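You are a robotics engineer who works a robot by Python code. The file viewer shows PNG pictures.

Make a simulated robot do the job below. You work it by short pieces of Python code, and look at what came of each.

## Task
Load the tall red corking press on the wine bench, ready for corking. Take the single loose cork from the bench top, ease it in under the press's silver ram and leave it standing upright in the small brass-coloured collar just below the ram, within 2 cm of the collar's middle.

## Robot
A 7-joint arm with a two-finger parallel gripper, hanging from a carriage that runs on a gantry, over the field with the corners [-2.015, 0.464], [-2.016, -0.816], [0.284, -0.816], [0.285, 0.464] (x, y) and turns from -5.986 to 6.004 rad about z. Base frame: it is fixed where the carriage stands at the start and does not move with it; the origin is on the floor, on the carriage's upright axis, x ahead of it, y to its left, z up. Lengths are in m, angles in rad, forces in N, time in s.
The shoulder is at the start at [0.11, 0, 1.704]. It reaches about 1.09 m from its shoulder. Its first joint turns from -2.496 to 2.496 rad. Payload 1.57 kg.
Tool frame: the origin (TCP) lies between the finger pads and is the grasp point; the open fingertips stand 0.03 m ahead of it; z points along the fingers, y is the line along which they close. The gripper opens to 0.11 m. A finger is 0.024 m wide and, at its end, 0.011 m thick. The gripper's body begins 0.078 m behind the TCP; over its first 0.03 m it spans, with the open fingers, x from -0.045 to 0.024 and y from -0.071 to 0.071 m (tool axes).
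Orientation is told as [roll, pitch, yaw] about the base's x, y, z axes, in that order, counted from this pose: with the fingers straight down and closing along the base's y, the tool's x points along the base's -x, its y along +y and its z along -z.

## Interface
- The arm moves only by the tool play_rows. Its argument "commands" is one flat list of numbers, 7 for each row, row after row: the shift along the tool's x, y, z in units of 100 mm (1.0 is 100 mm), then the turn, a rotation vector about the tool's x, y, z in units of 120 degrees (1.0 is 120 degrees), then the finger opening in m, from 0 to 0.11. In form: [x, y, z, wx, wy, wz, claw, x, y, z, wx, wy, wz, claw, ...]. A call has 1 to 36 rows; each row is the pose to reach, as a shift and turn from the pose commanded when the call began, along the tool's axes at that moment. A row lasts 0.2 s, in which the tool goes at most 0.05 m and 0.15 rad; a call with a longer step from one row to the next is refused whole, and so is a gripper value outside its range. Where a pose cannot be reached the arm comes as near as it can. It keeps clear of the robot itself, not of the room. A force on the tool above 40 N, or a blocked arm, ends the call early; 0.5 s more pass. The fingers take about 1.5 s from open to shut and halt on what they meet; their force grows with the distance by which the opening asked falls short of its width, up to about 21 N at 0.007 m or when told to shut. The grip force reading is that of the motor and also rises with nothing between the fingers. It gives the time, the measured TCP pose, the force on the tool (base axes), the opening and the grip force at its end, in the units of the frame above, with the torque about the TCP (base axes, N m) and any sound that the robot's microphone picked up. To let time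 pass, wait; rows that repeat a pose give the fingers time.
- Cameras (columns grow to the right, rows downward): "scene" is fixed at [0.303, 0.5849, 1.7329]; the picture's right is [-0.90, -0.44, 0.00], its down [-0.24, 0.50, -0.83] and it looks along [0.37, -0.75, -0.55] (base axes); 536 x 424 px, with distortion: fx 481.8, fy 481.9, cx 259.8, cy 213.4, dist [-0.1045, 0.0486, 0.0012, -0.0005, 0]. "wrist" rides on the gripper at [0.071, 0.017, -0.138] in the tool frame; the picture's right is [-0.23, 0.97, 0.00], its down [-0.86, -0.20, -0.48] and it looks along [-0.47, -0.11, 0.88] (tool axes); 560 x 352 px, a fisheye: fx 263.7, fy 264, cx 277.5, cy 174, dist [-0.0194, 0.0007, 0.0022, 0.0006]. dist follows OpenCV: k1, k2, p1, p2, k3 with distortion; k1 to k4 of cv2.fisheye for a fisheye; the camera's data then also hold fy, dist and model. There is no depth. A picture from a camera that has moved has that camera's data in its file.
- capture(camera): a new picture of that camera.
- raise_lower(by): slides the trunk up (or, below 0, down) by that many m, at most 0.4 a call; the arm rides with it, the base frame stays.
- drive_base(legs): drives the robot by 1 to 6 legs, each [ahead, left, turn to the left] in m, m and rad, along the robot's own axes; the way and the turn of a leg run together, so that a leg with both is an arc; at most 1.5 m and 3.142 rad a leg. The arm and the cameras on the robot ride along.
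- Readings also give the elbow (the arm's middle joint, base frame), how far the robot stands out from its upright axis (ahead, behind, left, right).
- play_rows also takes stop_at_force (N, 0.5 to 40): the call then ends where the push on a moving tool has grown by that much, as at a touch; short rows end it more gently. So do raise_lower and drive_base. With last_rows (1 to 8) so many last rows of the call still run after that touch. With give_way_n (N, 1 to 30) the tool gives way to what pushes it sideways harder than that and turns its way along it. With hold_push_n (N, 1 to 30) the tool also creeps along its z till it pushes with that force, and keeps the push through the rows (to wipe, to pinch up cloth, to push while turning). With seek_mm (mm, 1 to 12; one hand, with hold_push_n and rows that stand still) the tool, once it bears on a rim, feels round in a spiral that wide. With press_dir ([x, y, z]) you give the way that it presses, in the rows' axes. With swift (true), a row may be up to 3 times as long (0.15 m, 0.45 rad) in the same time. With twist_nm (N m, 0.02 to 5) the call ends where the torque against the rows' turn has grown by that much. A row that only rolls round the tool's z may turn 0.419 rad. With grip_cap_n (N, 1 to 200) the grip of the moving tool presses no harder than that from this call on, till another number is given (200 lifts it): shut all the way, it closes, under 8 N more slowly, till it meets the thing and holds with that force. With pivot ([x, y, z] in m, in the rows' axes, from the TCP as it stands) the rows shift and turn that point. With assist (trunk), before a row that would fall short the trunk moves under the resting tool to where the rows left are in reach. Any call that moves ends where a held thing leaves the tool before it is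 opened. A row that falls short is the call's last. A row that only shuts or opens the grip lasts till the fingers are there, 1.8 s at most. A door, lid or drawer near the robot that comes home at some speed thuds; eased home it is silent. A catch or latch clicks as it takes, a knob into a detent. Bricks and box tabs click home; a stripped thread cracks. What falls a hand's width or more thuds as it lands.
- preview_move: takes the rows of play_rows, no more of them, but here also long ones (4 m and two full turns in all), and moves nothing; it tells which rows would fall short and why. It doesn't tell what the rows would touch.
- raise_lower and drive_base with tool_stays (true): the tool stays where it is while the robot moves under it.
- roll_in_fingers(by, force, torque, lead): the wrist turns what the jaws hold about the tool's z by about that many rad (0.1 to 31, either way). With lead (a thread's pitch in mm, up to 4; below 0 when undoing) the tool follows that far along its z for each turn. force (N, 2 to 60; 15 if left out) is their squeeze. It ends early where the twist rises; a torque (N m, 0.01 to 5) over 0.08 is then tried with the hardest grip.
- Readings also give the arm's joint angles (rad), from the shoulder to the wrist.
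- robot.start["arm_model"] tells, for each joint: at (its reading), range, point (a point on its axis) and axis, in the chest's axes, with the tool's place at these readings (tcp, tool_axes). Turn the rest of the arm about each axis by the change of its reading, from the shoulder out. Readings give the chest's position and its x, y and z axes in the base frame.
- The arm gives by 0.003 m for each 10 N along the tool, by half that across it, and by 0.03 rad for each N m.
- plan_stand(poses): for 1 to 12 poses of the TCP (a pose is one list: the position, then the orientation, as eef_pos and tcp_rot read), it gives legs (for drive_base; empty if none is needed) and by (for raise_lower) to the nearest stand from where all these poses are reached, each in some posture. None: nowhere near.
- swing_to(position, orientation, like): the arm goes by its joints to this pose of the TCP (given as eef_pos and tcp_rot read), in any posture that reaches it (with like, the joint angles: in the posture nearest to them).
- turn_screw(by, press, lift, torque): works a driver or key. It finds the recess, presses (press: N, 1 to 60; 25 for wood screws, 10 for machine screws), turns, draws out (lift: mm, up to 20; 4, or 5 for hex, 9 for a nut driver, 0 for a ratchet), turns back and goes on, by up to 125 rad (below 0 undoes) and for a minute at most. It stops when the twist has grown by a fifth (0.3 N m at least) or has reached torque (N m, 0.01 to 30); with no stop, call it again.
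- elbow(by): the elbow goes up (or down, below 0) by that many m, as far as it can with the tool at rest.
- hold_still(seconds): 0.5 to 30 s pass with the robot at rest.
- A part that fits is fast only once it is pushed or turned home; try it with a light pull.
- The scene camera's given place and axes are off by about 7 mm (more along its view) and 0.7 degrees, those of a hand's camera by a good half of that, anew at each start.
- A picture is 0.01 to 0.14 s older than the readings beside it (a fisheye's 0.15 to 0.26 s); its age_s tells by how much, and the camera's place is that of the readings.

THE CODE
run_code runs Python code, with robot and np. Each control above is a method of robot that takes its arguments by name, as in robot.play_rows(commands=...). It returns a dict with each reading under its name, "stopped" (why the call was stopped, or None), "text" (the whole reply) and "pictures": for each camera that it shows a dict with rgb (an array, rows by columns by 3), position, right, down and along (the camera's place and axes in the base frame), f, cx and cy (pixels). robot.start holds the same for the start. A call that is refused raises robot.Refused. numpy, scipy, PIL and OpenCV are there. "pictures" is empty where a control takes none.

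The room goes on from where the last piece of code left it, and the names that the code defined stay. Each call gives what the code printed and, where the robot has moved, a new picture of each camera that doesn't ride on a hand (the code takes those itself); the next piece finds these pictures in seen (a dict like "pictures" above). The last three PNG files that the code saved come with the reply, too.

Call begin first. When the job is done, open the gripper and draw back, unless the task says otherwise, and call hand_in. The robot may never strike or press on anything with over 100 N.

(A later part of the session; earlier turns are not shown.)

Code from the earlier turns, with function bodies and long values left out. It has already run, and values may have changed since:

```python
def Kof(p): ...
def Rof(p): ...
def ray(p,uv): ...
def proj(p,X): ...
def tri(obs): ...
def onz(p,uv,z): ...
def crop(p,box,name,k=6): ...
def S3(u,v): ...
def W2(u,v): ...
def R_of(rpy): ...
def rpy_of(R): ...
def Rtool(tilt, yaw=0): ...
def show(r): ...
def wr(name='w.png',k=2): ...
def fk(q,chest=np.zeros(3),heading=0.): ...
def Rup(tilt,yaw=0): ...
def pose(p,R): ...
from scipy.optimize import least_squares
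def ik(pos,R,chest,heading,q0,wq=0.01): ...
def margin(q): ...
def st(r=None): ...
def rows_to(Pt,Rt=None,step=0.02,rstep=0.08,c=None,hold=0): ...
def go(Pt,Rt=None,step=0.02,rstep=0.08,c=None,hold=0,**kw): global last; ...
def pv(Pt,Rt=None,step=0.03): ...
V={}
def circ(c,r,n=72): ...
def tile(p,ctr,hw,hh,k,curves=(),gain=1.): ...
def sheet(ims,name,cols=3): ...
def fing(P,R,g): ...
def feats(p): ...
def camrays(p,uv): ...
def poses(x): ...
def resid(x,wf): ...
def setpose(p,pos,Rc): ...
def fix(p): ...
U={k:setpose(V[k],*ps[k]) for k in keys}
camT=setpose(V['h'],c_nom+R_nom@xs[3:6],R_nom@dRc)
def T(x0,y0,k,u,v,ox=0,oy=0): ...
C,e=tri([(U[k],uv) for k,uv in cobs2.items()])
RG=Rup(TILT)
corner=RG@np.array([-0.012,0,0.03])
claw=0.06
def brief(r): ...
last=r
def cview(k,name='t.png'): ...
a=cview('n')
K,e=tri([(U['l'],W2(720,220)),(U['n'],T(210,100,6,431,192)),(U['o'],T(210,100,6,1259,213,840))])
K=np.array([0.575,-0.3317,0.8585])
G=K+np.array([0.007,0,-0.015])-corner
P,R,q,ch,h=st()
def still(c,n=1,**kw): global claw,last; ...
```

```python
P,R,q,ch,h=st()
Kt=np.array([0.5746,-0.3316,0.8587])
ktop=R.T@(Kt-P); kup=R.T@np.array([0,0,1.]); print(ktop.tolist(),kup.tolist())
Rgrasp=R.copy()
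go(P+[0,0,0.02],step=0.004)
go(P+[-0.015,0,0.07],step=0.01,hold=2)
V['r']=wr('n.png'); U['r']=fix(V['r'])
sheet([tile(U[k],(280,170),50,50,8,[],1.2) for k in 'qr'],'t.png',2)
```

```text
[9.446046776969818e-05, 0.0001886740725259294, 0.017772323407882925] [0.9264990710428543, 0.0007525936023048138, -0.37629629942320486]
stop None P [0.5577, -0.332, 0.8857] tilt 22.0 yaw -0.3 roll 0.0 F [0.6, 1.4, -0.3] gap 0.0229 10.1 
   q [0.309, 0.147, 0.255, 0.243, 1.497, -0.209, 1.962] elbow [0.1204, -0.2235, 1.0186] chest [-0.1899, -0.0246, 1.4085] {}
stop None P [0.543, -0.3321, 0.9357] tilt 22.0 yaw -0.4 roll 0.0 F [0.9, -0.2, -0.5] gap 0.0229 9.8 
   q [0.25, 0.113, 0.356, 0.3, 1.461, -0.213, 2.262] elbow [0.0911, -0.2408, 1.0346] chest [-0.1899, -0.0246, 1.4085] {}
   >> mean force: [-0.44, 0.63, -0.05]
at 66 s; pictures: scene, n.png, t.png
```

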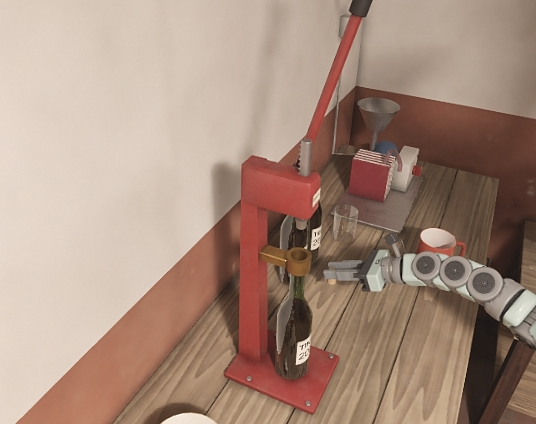

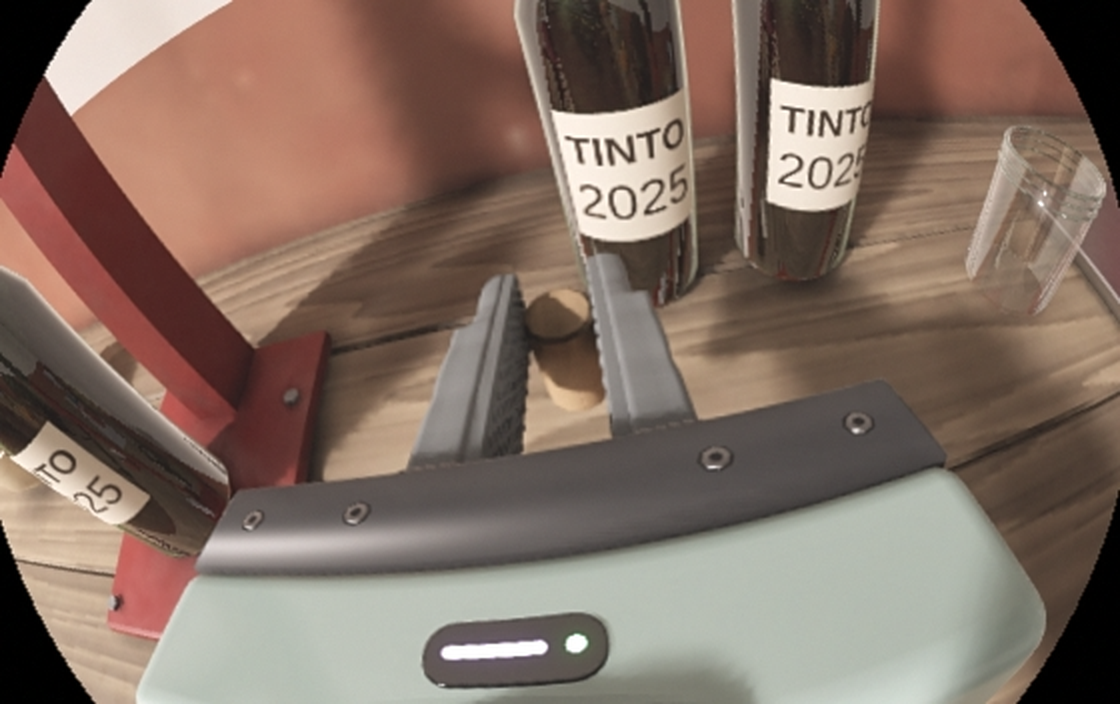

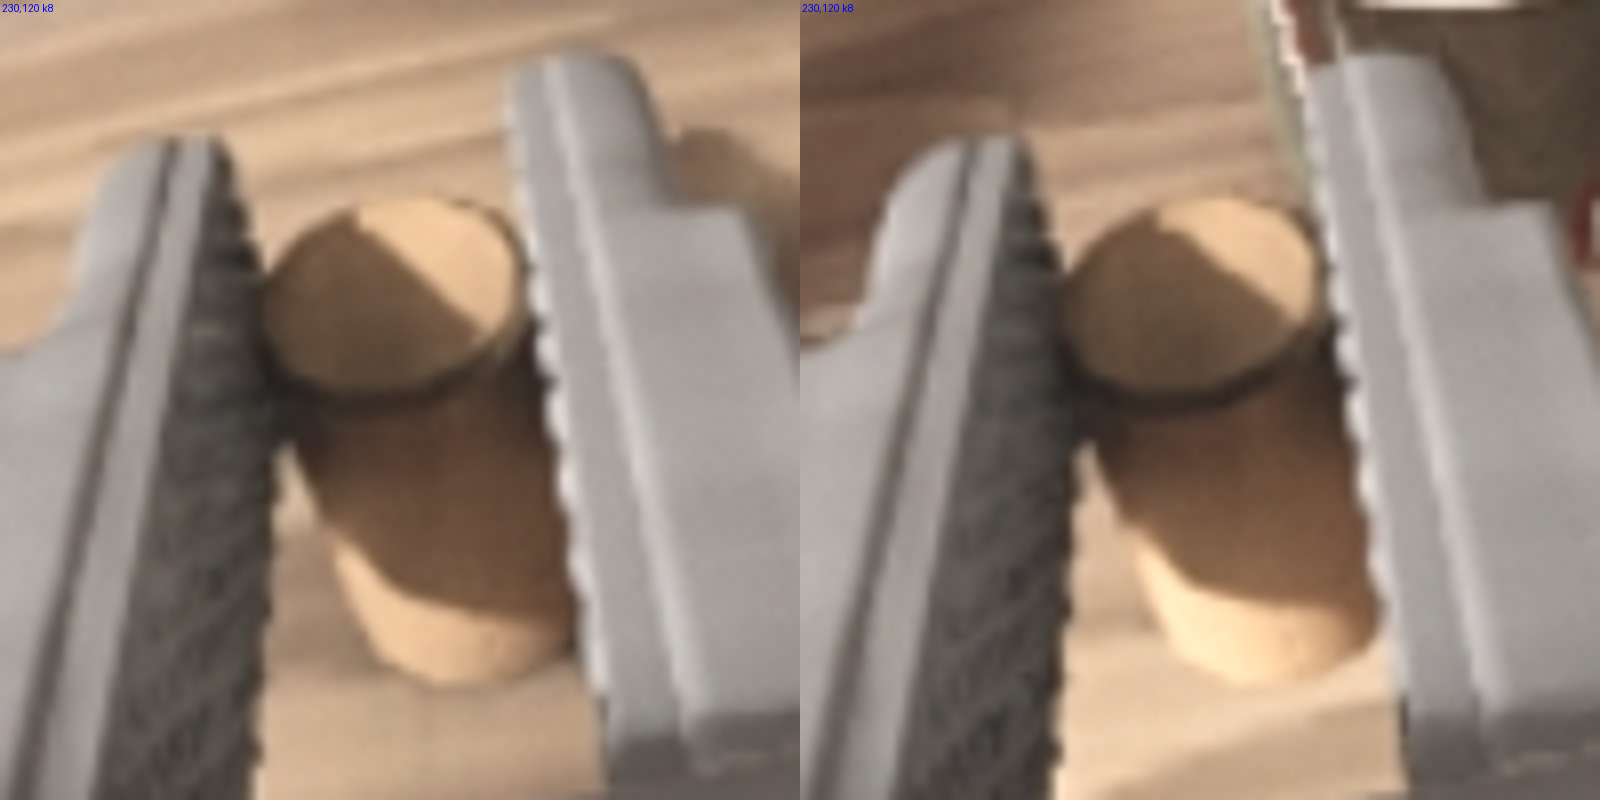

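```python
r=robot.raise_lower(by=0.225); last=r; brief(r)
r=robot.drive_base(legs=[[-0.10,0,0],[0,0.17,0]]); last=r; brief(r)
L=0.040
def tcp_for(bottom,R): return np.array(bottom)+R@kup*L-R@ktop
Rp=Rup(np.degrees(np.arcsin(-kup[2]))); print(Rp@kup)
A=tcp_for(C+[0,0,0.010],Rp); print('A',A.tolist())
pv(A+[-0.07,0,0],Rp,0.02); pv(A,Rp,0.02); pv(A-[0,0,0.035],Rp,0.02)
V['s']=wr('n.png'); U['s']=fix(V['s'])
```

```text
stop None P [0.543, -0.3321, 1.1602] tilt 22.0 yaw -0.2 roll 0.0 F [0.4, -0.4, 0.0] gap 0.0229 10.5 
   q [0.206, 0.11, 0.384, 0.293, 1.518, -0.206, 2.253] elbow [0.0939, -0.243, 1.2665] chest [-0.1906, -0.0255, 1.6312] {}
stop None P [0.4436, -0.167, 1.1607] tilt 22.0 yaw -0.4 roll 0.0 F [0.0, -0.1, 1.3] gap 0.0229 10.1 
   q [0.206, 0.112, 0.384, 0.293, 1.518, -0.206, 2.253] elbow [-0.0086, -0.0764, 1.2708] chest [-0.2906, 0.142, 1.6328] {}
[-0.    -0.001  1.   ]
A [0.5395984037146518, -0.07644142967156627, 1.2197001306380821]
every row is in reach
every row is in reach
every row is in reach
at 72 s; pictures: scene, n.png
```

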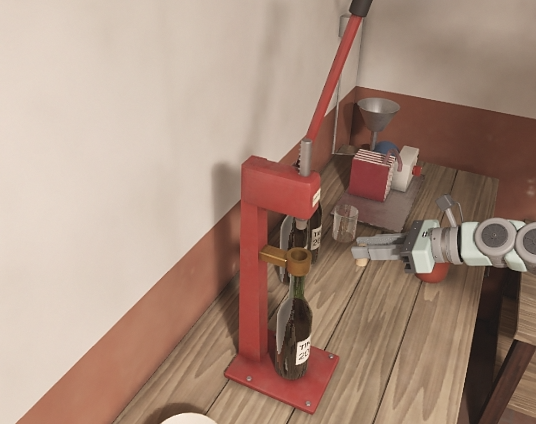

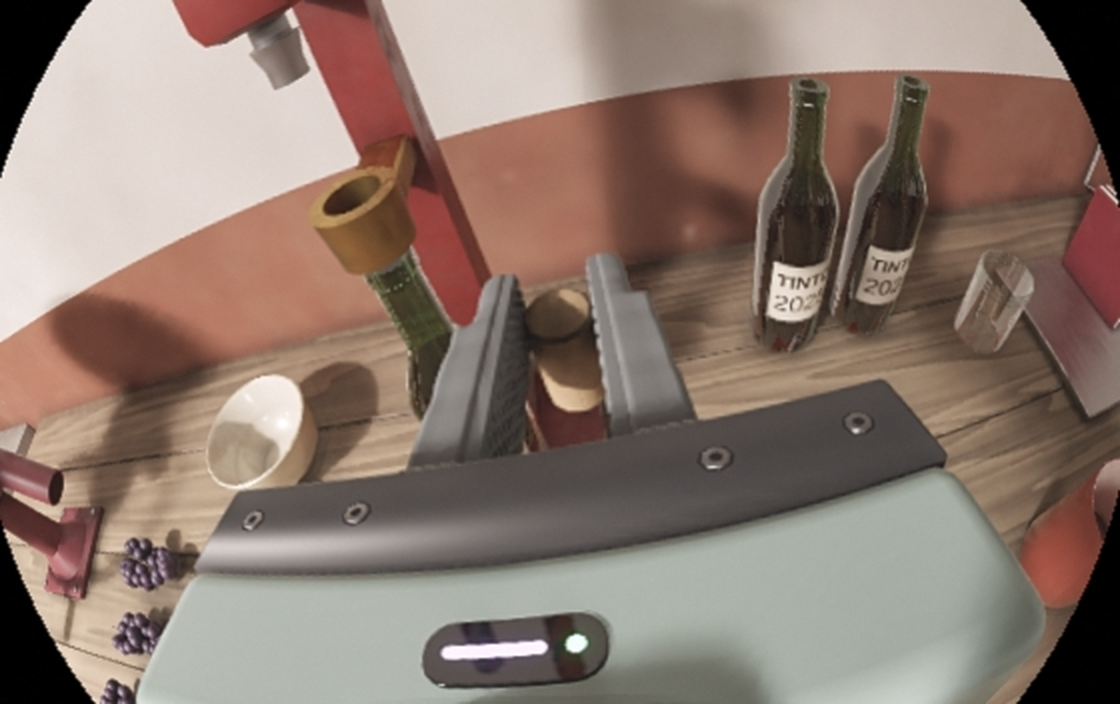

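```python
A=tcp_for(C+[0,0,0.009],Rp)
go(A+[-0.065,0,0],Rp,step=0.01,hold=3)
def look(k,ctr=(280,150),hw=60,hh=85,kk=6):
    V[k]=wr('n.png'); U[k]=fix(V[k])
    P,R,q,ch,h=st()
    kt=P+R@ktop; kb=kt-R@kup*L
    print('cork bottom - collar (mm)',((kb-C)*1000).round(1))
    return tile(U[k],ctr,hw,hh,kk,[circ(C,0.0155,24),circ(C,0.0228,30),circ(C+[0,0,0.065],0.008,16),circ(kt,0.0115,16),circ(kb,0.011,16)],1.2)
a=look('t')
sheet([a],'t.png',1)
```

```text
stop None P [0.4741, -0.0745, 1.2199] tilt 22.0 yaw -0.1 roll 0.0 F [0.0, 1.2, -1.0] gap 0.0229 10.2 
   q [0.002, 0.073, 0.496, 0.367, 1.126, -0.185, 2.979] elbow [0.006, -0.058, 1.3022] chest [-0.2906, 0.1425, 1.6333] {}
   >> mean force: [-0.1, 0.61, -0.31]
cork bottom - collar (mm) [-65.5   1.9  10.2]
at 75 s; pictures: scene, n.png, t.png
```

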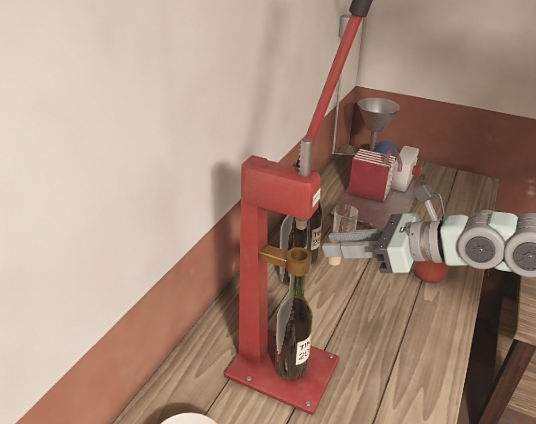

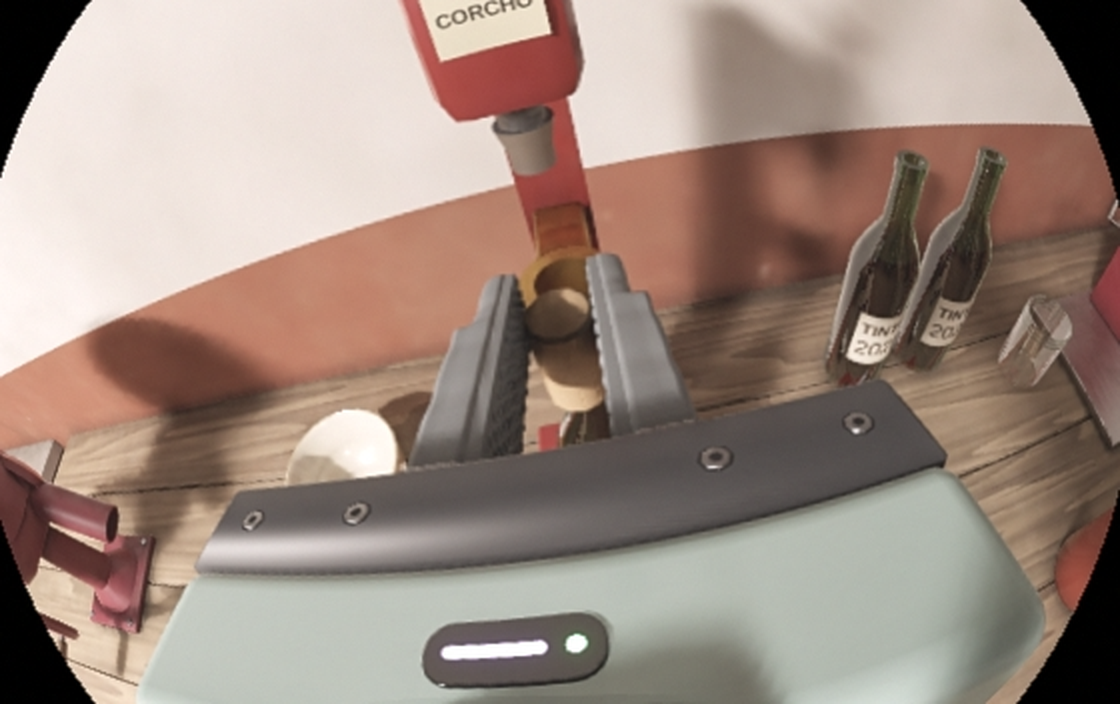

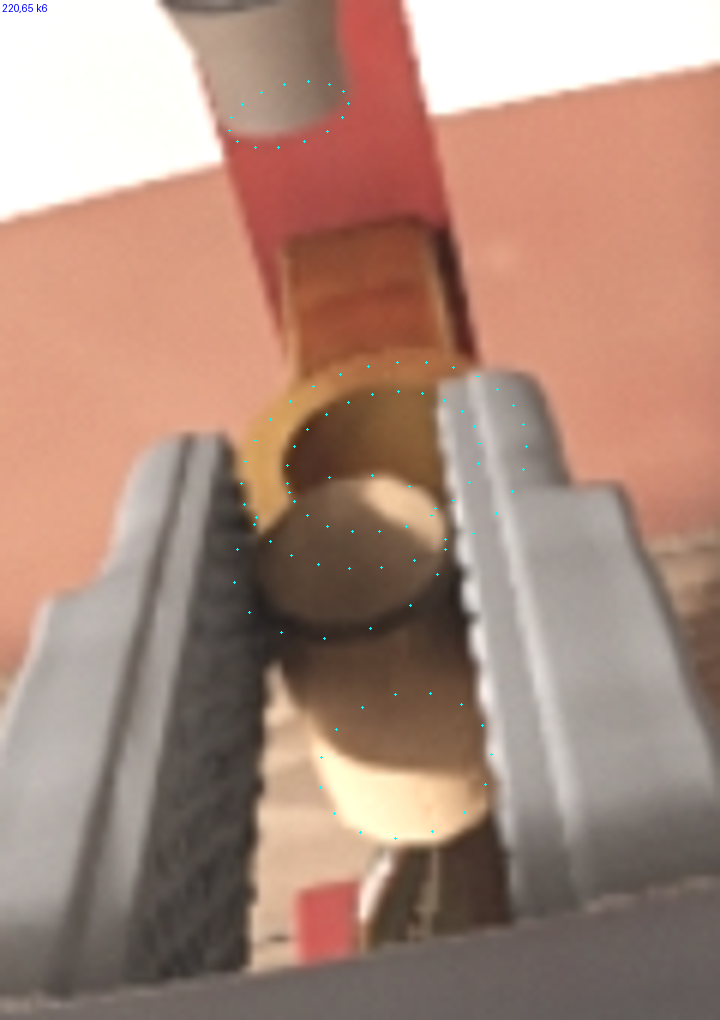

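```python
def camP(p):
    Rw=Rof(p)@Rof(camT).T; return p['position']-Rw@camT['position'],Rw
def toolview(k,Pw,Rw,ctr=(280,150),hw=60,hh=85,kk=6):
    p=setpose(V[k],Pw+Rw@camT['position'],Rw@Rof(camT)); kt=Pw+Rw@ktop; kb=kt-Rw@kup*L
    return tile(p,ctr,hw,hh,kk,[circ(C,0.0155,24),circ(C,0.0228,30),circ(C+[0,0,0.065],0.008,16),circ(kt,0.0115,16),circ(kb,0.011,16)],1.2)
Pc,Rc=camP(U['t']); print('cam-derived TCP',Pc.round(4).tolist(),'read',last['eef_pos'])
def rel(d,step=0.004,hold=2,c=None,**kw):
    global last
    P,R,_,_,_=st(); dt=R.T@np.array(d); n=int(np.ceil(np.linalg.norm(dt)/step)); c=claw if c is None else c
    rows=[[float(v) for v in dt*10*i/n]+[0,0,0,float(c)] for i in range(1,n+1)]; rows+=[rows[-1]]*hold
    r=robot.play_rows(commands=[v for row in rows for v in row],**kw); last=r; brief(r); return r
rel([0.035,-0.0005,-0.001],stop_at_force=3)
a=look('u',(280,160))
Pc,Rc=camP(U['u']); print('cam-derived TCP',Pc.round(4).tolist(),'read',last['eef_pos'])
sheet([a,toolview('u',Pc,Rc,(280,160))],'t.png',2)
```

```text
cam-derived TCP [0.4742, -0.0764, 1.2203] read [0.4741, -0.0745, 1.2199]
stop None P [0.5082, -0.0757, 1.2174] tilt 22.2 yaw -0.2 roll 0.1 F [0.1, -0.6, 0.5] gap 0.0229 10.7 
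   q [-0.038, 0.113, 0.449, 0.326, 1.126, -0.192, 2.841] elbow [0.0436, -0.0418, 1.3027] chest [-0.2906, 0.1425, 1.6333] {}
   >> mean force: [0.16, 0.0, 0.01]
cork bottom - collar (mm) [-31.5   0.6   7.7]
cam-derived TCP [0.5083, -0.0761, 1.2187] read [0.5082, -0.0757, 1.2174]
at 77 s; pictures: scene, n.png, t.png
```

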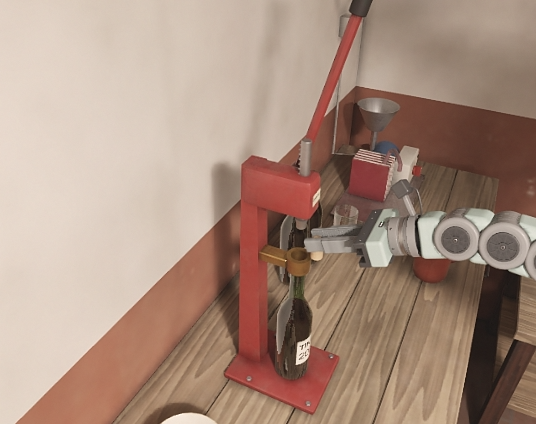

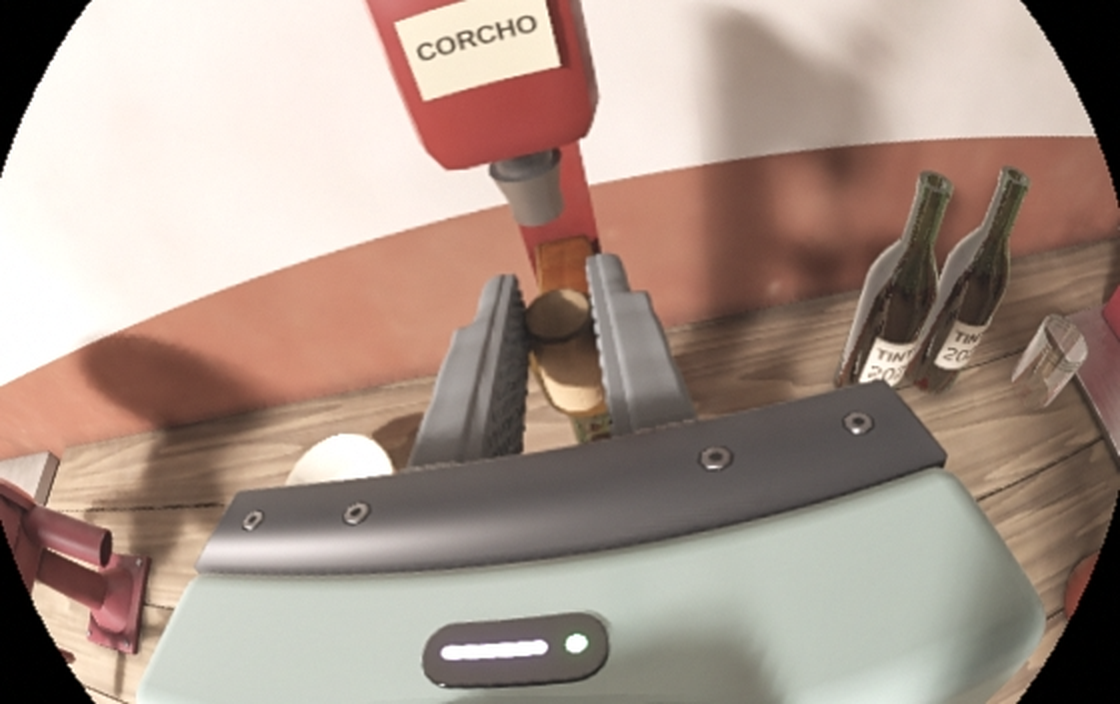

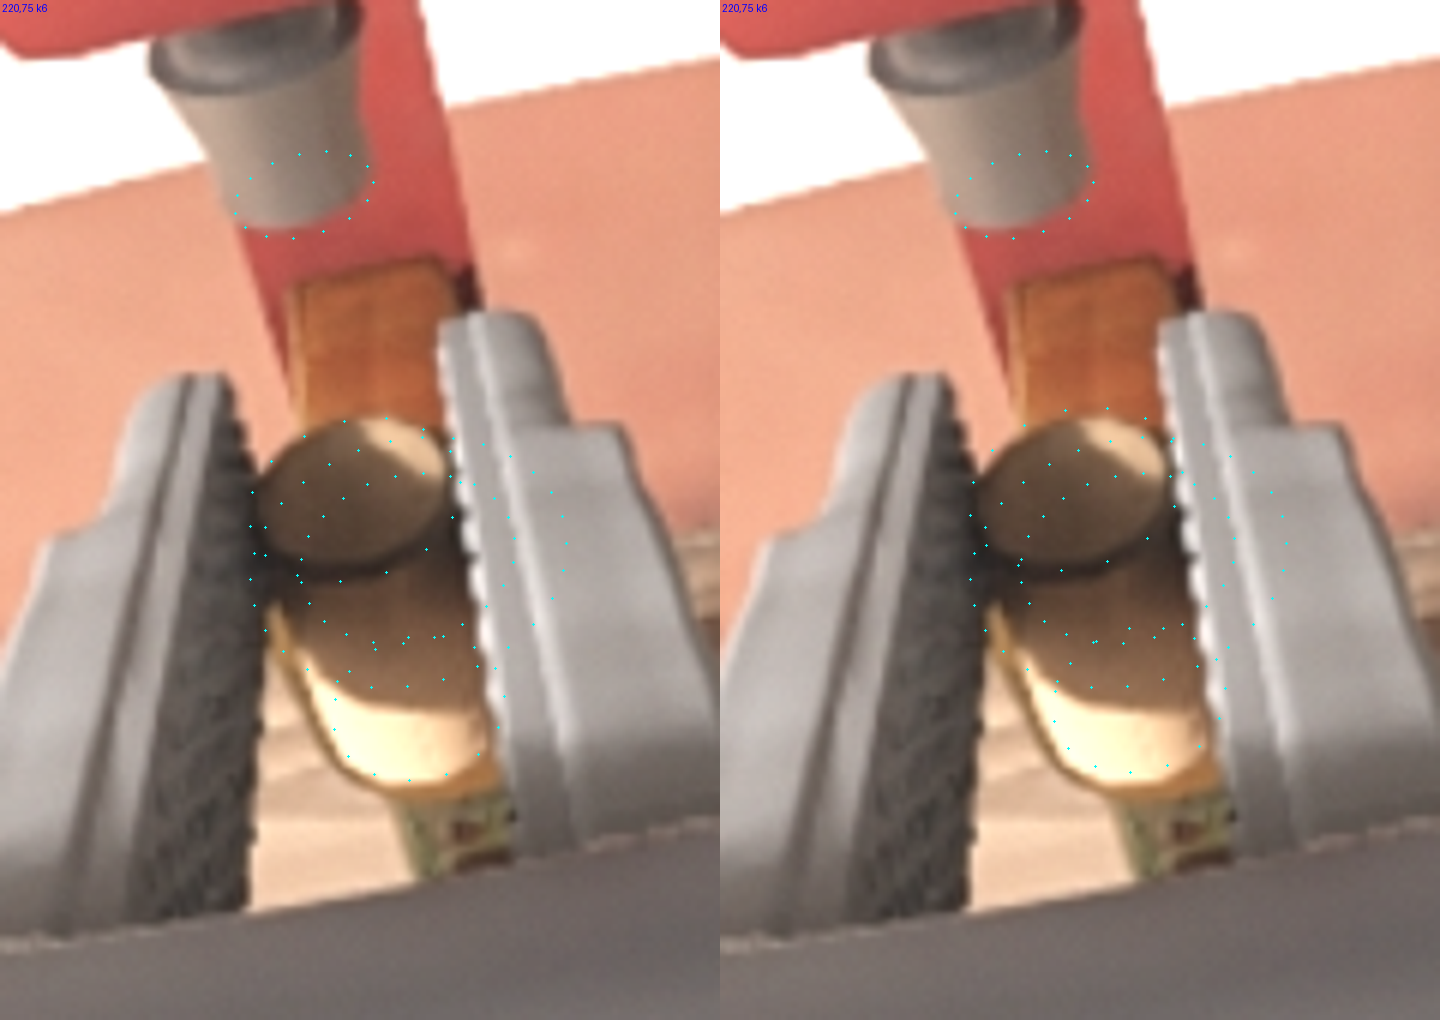

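```python
rel([0.0325,0,0],step=0.003,hold=3,stop_at_force=3)
a=look('v',(280,170))
Pc,Rc=camP(U['v']); print('cam-derived TCP',Pc.round(4).tolist(),'read',last['eef_pos'])
sheet([tile(U['v'],(280,170),60,85,6,[],1.2),toolview('v',Pc,Rc,(280,170))],'t.png',2)
crop(robot.capture(camera='scene')['pictures']['scene'],(270,205,350,290),'s.png',10)
```

```text
stop None P [0.5413, -0.076, 1.2188] tilt 22.2 yaw -0.2 roll 0.1 F [-0.6, -0.2, 0.5] gap 0.0229 9.6 
   q [-0.056, 0.155, 0.401, 0.286, 1.119, -0.197, 2.7] elbow [0.0791, -0.0293, 1.3028] chest [-0.2906, 0.1425, 1.6333] {}
   >> mean force: [0.26, 0.1, 0.06]
cork bottom - collar (mm) [1.6 0.3 9.1]
cam-derived TCP [0.5423, -0.0775, 1.2184] read [0.5413, -0.076, 1.2188]
at 80 s; pictures: scene, n.png, t.png, s.png
```

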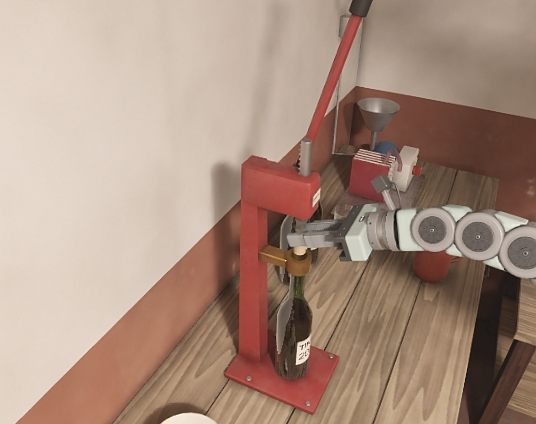

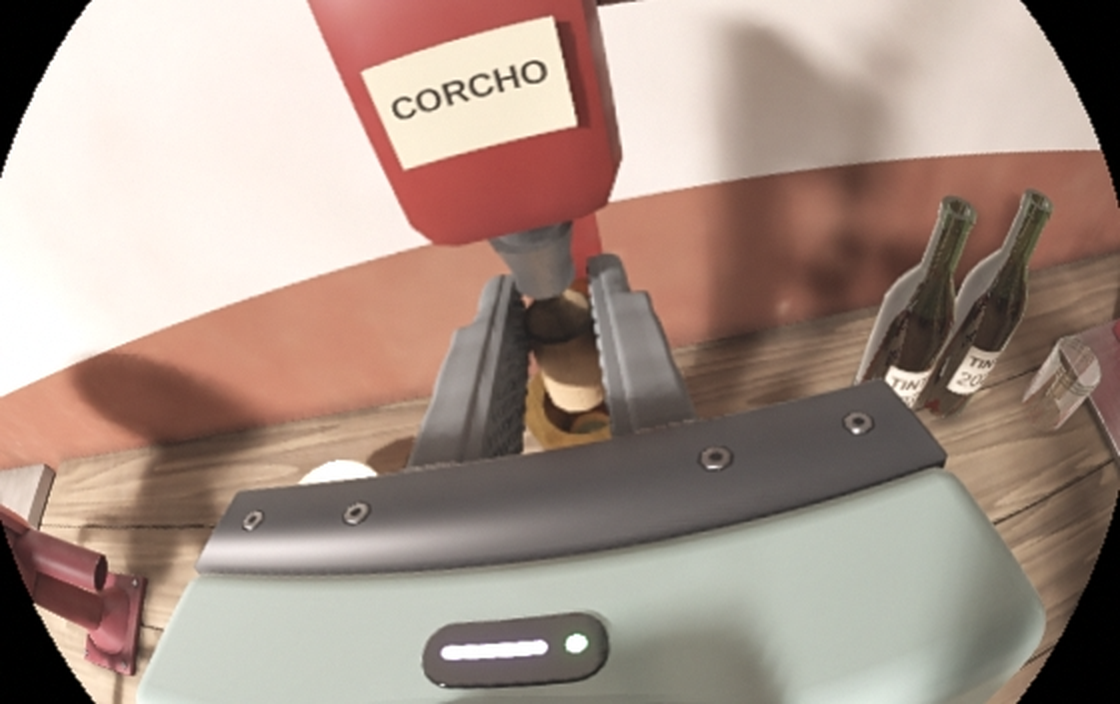

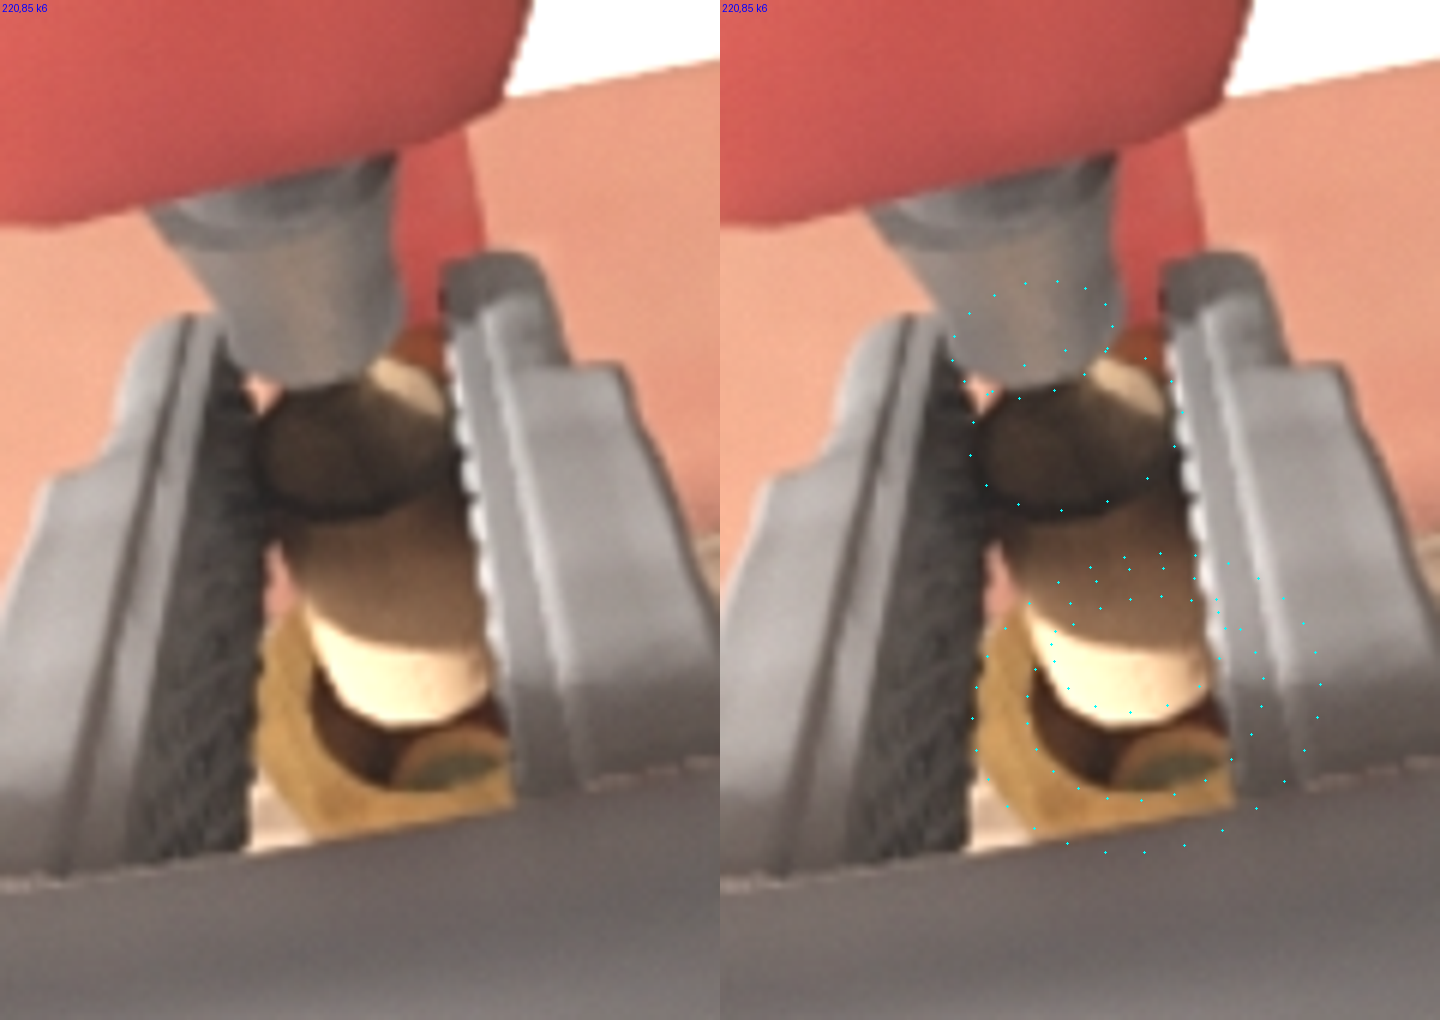

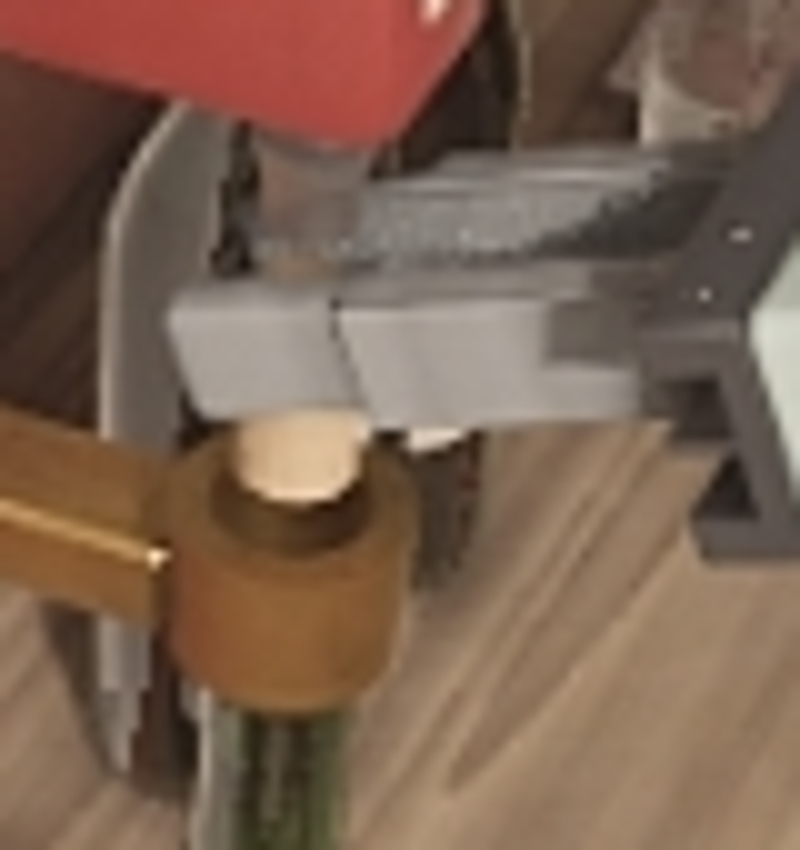

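```python
rel([0,0,-0.020],step=0.002,hold=3,stop_at_force=2.5)
a=look('w',(280,170))
Pc,Rc=camP(U['w']); print('cam-derived TCP',Pc.round(4).tolist(),'read',last['eef_pos'])
sheet([tile(U['w'],(280,170),60,65,6,[],1.2),toolview('w',Pc,Rc,(280,170),60,65)],'t.png',2)
crop(robot.capture(camera='scene')['pictures']['scene'],(270,205,350,290),'s.png',10)
```

```text
stop None P [0.5416, -0.0767, 1.1967] tilt 22.2 yaw -0.2 roll 0.1 F [0.0, -0.3, -1.2] gap 0.0229 9.9 
   q [-0.035, 0.159, 0.368, 0.276, 1.133, -0.187, 2.616] elbow [0.0815, -0.0245, 1.2911] chest [-0.2906, 0.1425, 1.6333] {}
   >> mean force: [-0.04, 0.09, -0.04]
cork bottom - collar (mm) [  1.9  -0.4 -13. ]
cam-derived TCP [0.5426, -0.0764, 1.1988] read [0.5416, -0.0767, 1.1967]
at 83 s; pictures: scene, n.png, t.png, s.png
```

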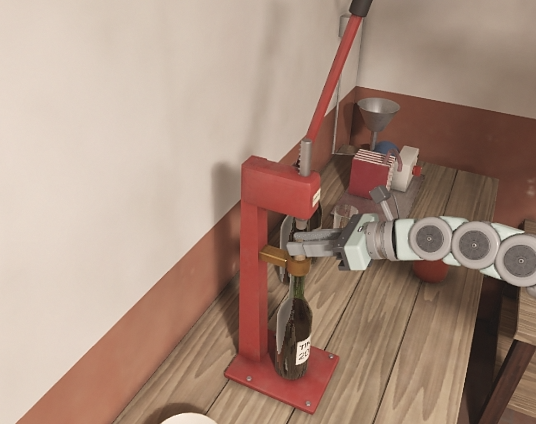

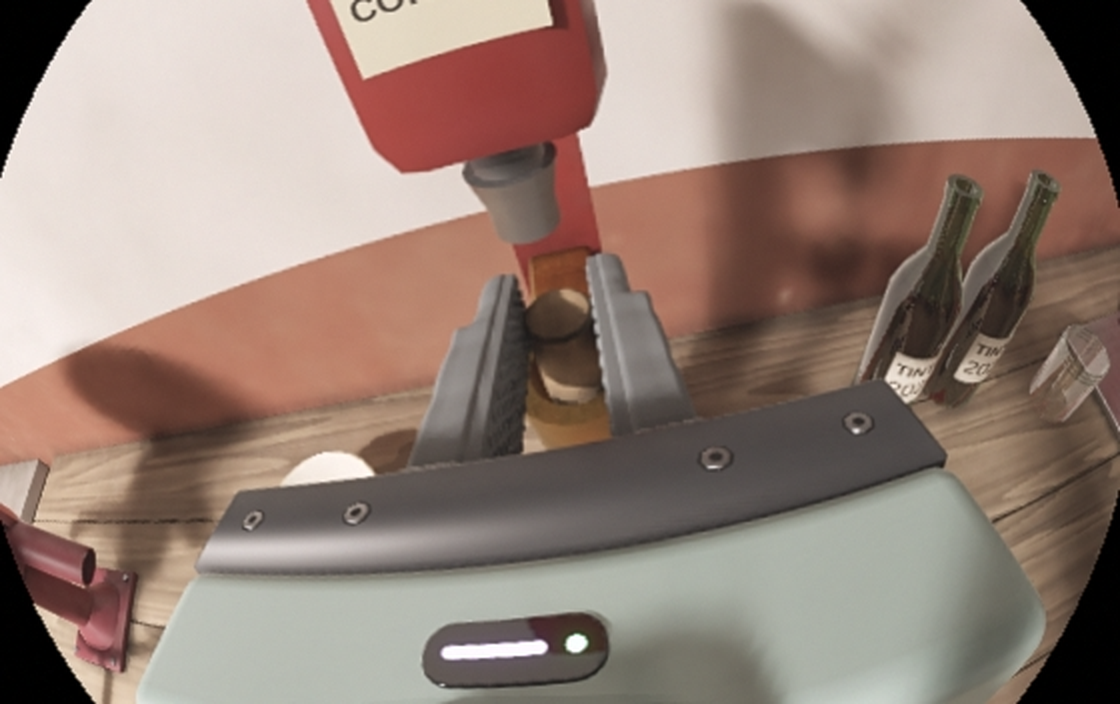

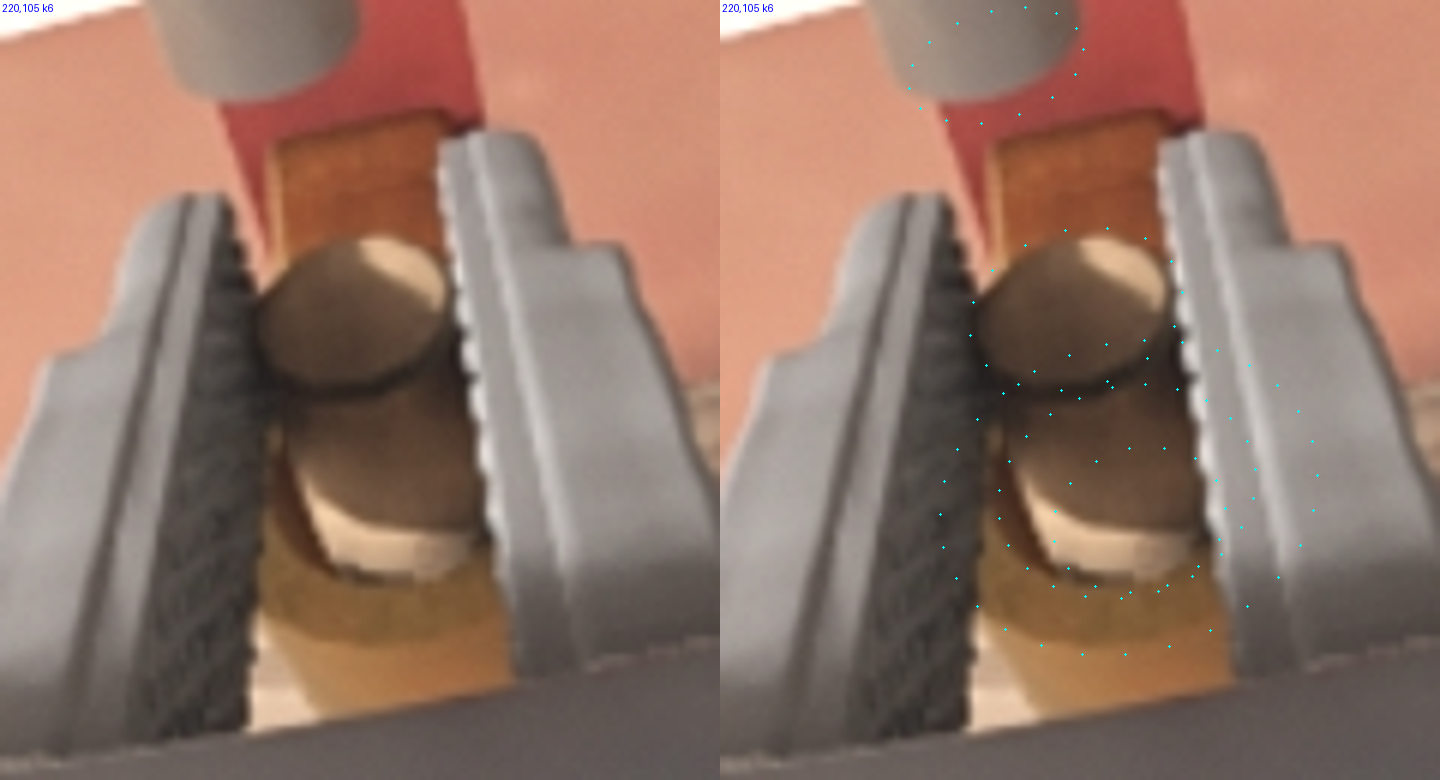

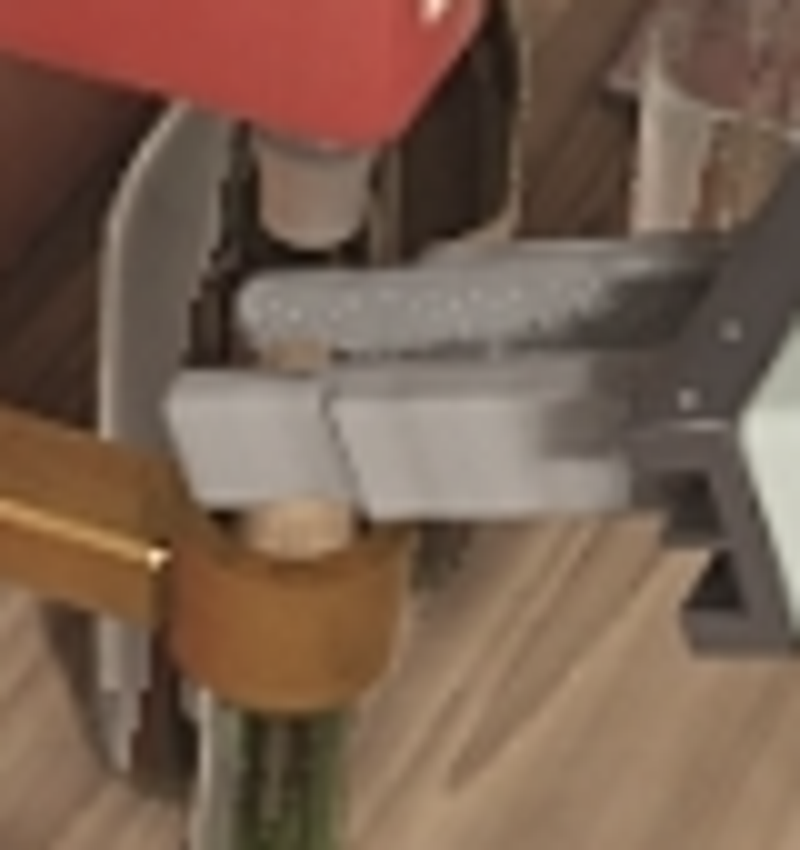

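```python
rel([0.0007,0,-0.018],step=0.0008,hold=2,stop_at_force=2.0)
r=robot.hold_still(seconds=1); last=r; brief(r); print(r['moment'])
a=look('x',(280,170))
Pc,Rc=camP(U['x']); print('cam-derived TCP',Pc.round(4).tolist(),'read',last['eef_pos'])
sheet([tile(U['x'],(280,170),60,65,6,[],1.2),toolview('x',Pc,Rc,(280,170),60,65)],'t.png',2)
crop(robot.capture(camera='scene')['pictures']['scene'],(270,205,350,290),'s.png',10)
```

```text
stop stopped in row 16: the force on the tool changed by as much as was asked; the commanded pose now lies on the row's line, as far along as the tool got P [0.5437, -0.0765, 1.1874] tilt 22.1 yaw -0.2 roll 0.1 F [0.7, 0.2, 0.1] gap 0.0229 10.3 
   q [-0.021, 0.162, 0.349, 0.267, 1.14, -0.182, 2.564] elbow [0.0839, -0.0187, 1.2859] chest [-0.2905, 0.1425, 1.6333] {}
   >> stopped in row 16: the force on the tool changed by as much as was asked; the commanded pose now lies on the row's line, as far along as the tool got
stop None P [0.5438, -0.0765, 1.1874] tilt 22.2 yaw -0.3 roll 0.1 F [0.0, 0.6, 0.2] gap 0.0229 10.1 
   q [-0.021, 0.162, 0.349, 0.267, 1.14, -0.183, 2.564] elbow [0.0839, -0.0187, 1.2859] chest [-0.2906, 0.1425, 1.6333] {}
   >> mean force: [-0.14, 0.25, 0.16]
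[0.0, 0.0, -0.02]
cork bottom - collar (mm) [  4.1  -0.2 -22.3]
cam-derived TCP [0.5432, -0.0771, 1.1882] read [0.5438, -0.0765, 1.1874]
at 88 s; pictures: scene, n.png, t.png, s.png
```

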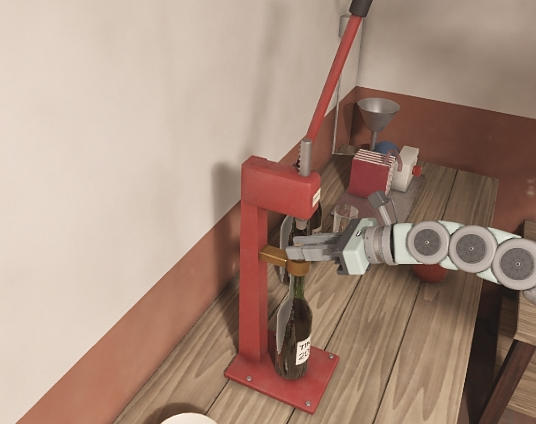

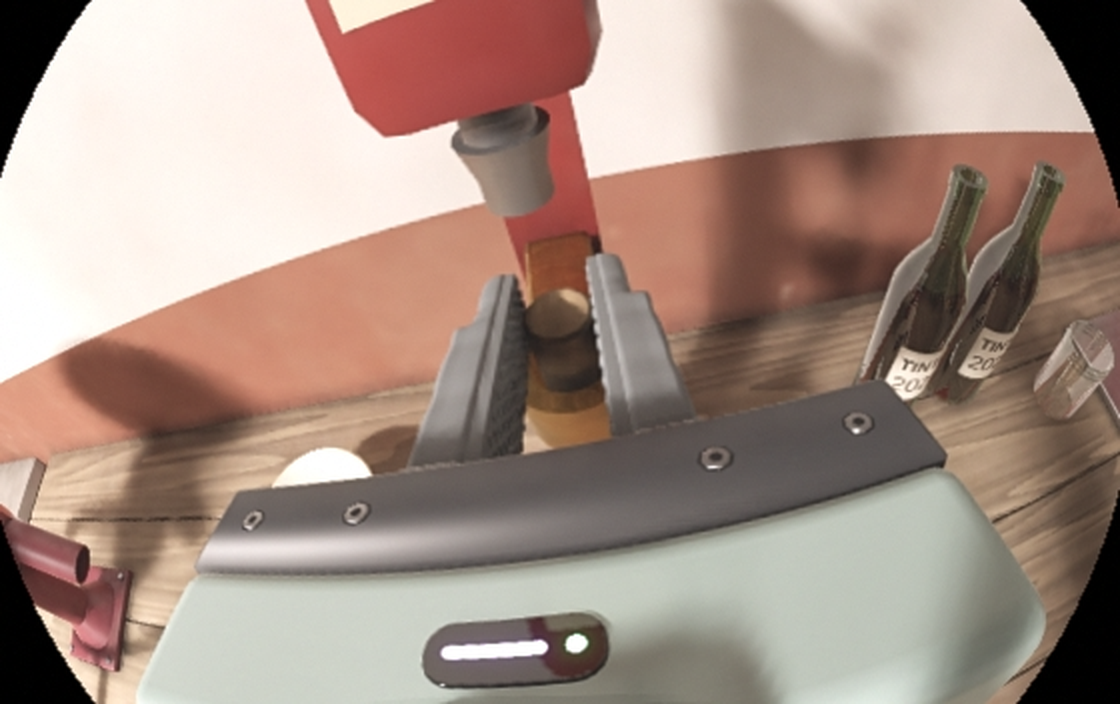

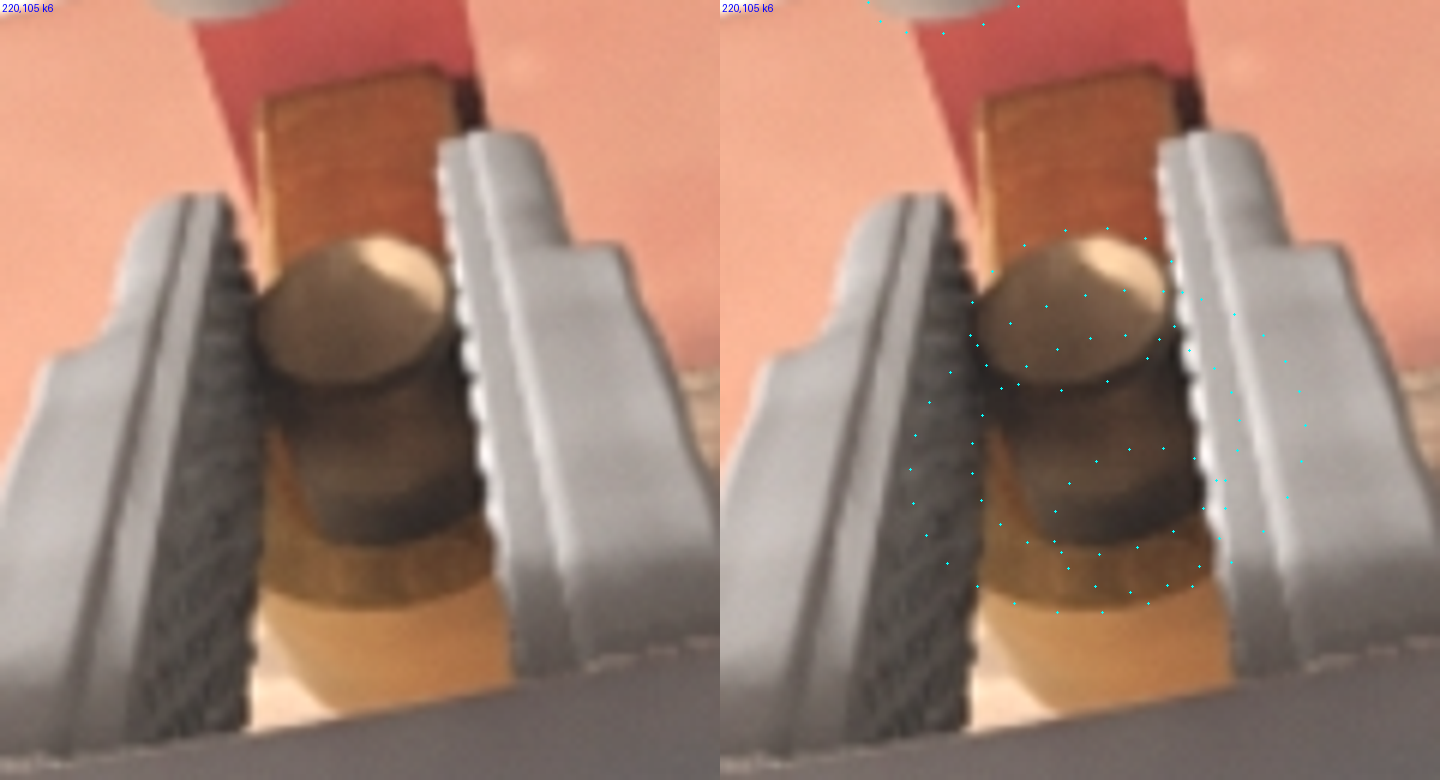

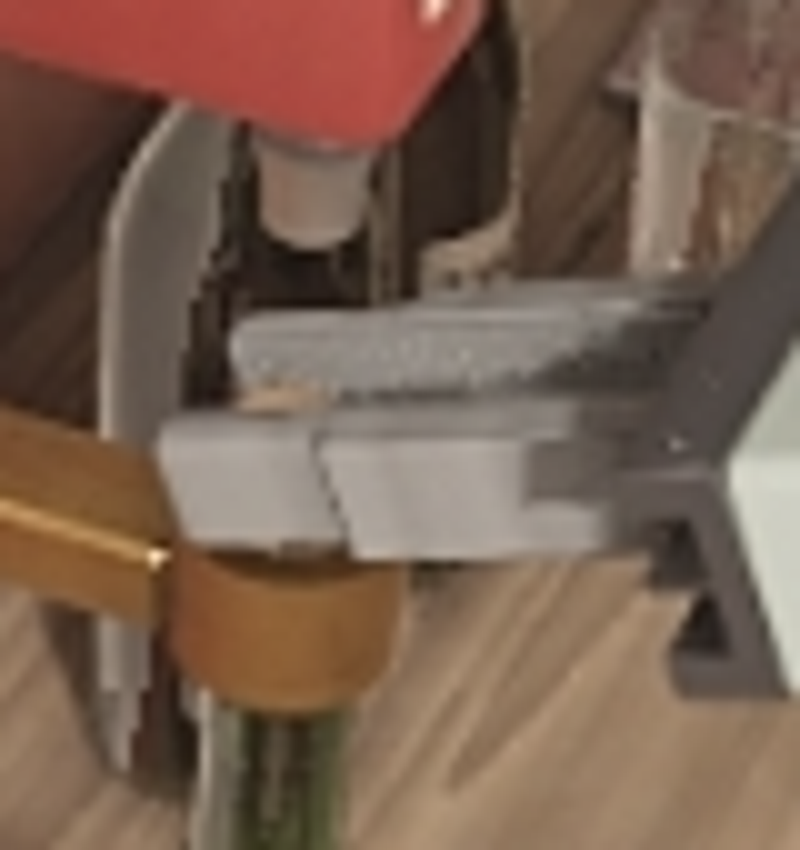

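```python
pv_=U['v']
rim=[(312,700),(330,755),(380,785),(440,790),(490,775)]
pts=np.array([onz(pv_,T(220,85,6,*uv),C[2]) for uv in rim])
o=least_squares(lambda c:np.linalg.norm(pts[:,:2]-c,axis=1)-0.0157,C[:2]); cv=o.x; print('centre in v',cv.round(4).tolist(),o.fun*1000)
hole=[(390,785),(400,755),(430,738),(470,733),(498,740)]
for d in (0.018,0.022,0.026,0.03,0.034):
    pts=np.array([onz(pv_,T(220,85,6,*uv),C[2]-d) for uv in hole]); print(d,(np.linalg.norm(pts[:,:2]-cv,axis=1)*1000).round(1))
# wall/floor line in view c
for uv in ((225,812),(260,793),(298,783)):
    o_,d_=ray(U['c'],T(248,109,7,*uv,0,504))
    ts=np.linspace(0.15,0.3,1500); X=o_+ts[:,None]*d_; rr=np.linalg.norm(X[:,:2]-C[:2],axis=1); i=np.argmin(rr); j=i+np.argmin(np.abs(rr[i:]-0.0157)); print('floor depth',round(C[2]-X[j,2],4))
px=U['x']
pts=np.array([onz(px,T(220,105,6,*uv),C[2]) for uv in ((330,535),(380,546),(430,537),(475,513))])
o=least_squares(lambda c:np.linalg.norm(pts[:,:2]-c,axis=1)-0.0157,C[:2]); print('collar in x',o.x.round(4).tolist())
for z in (1.179,1.181,1.183): print('cork top',onz(px,T(220,105,6,352,311),z).tolist())
sheet([tile(U['v'],(290,205),28,22,16,[],1.5)],'t.png',1)
```

```text
centre in v [0.5573, -0.0776] [-0.006  0.178 -0.166 -0.099  0.167]
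0.018 [9.5 7.3 4.3 4.2 6.7]
0.022 [9.6 8.6 6.7 6.1 7.3]
0.026 [10.2 10.3  9.1  8.3  8.6]
0.03 [11.3 12.3 11.4 10.7 10.3]
0.034 [12.8 14.5 13.9 13.1 12.3]
floor depth 0.03
floor depth 0.0288
floor depth 0.0275
collar in x [0.5574, -0.078]
cork top [0.5616, -0.0767, 1.179]
cork top [0.5598, -0.0769, 1.181]
cork top [0.5579, -0.0771, 1.183]
at 88 s; pictures: t.png
```

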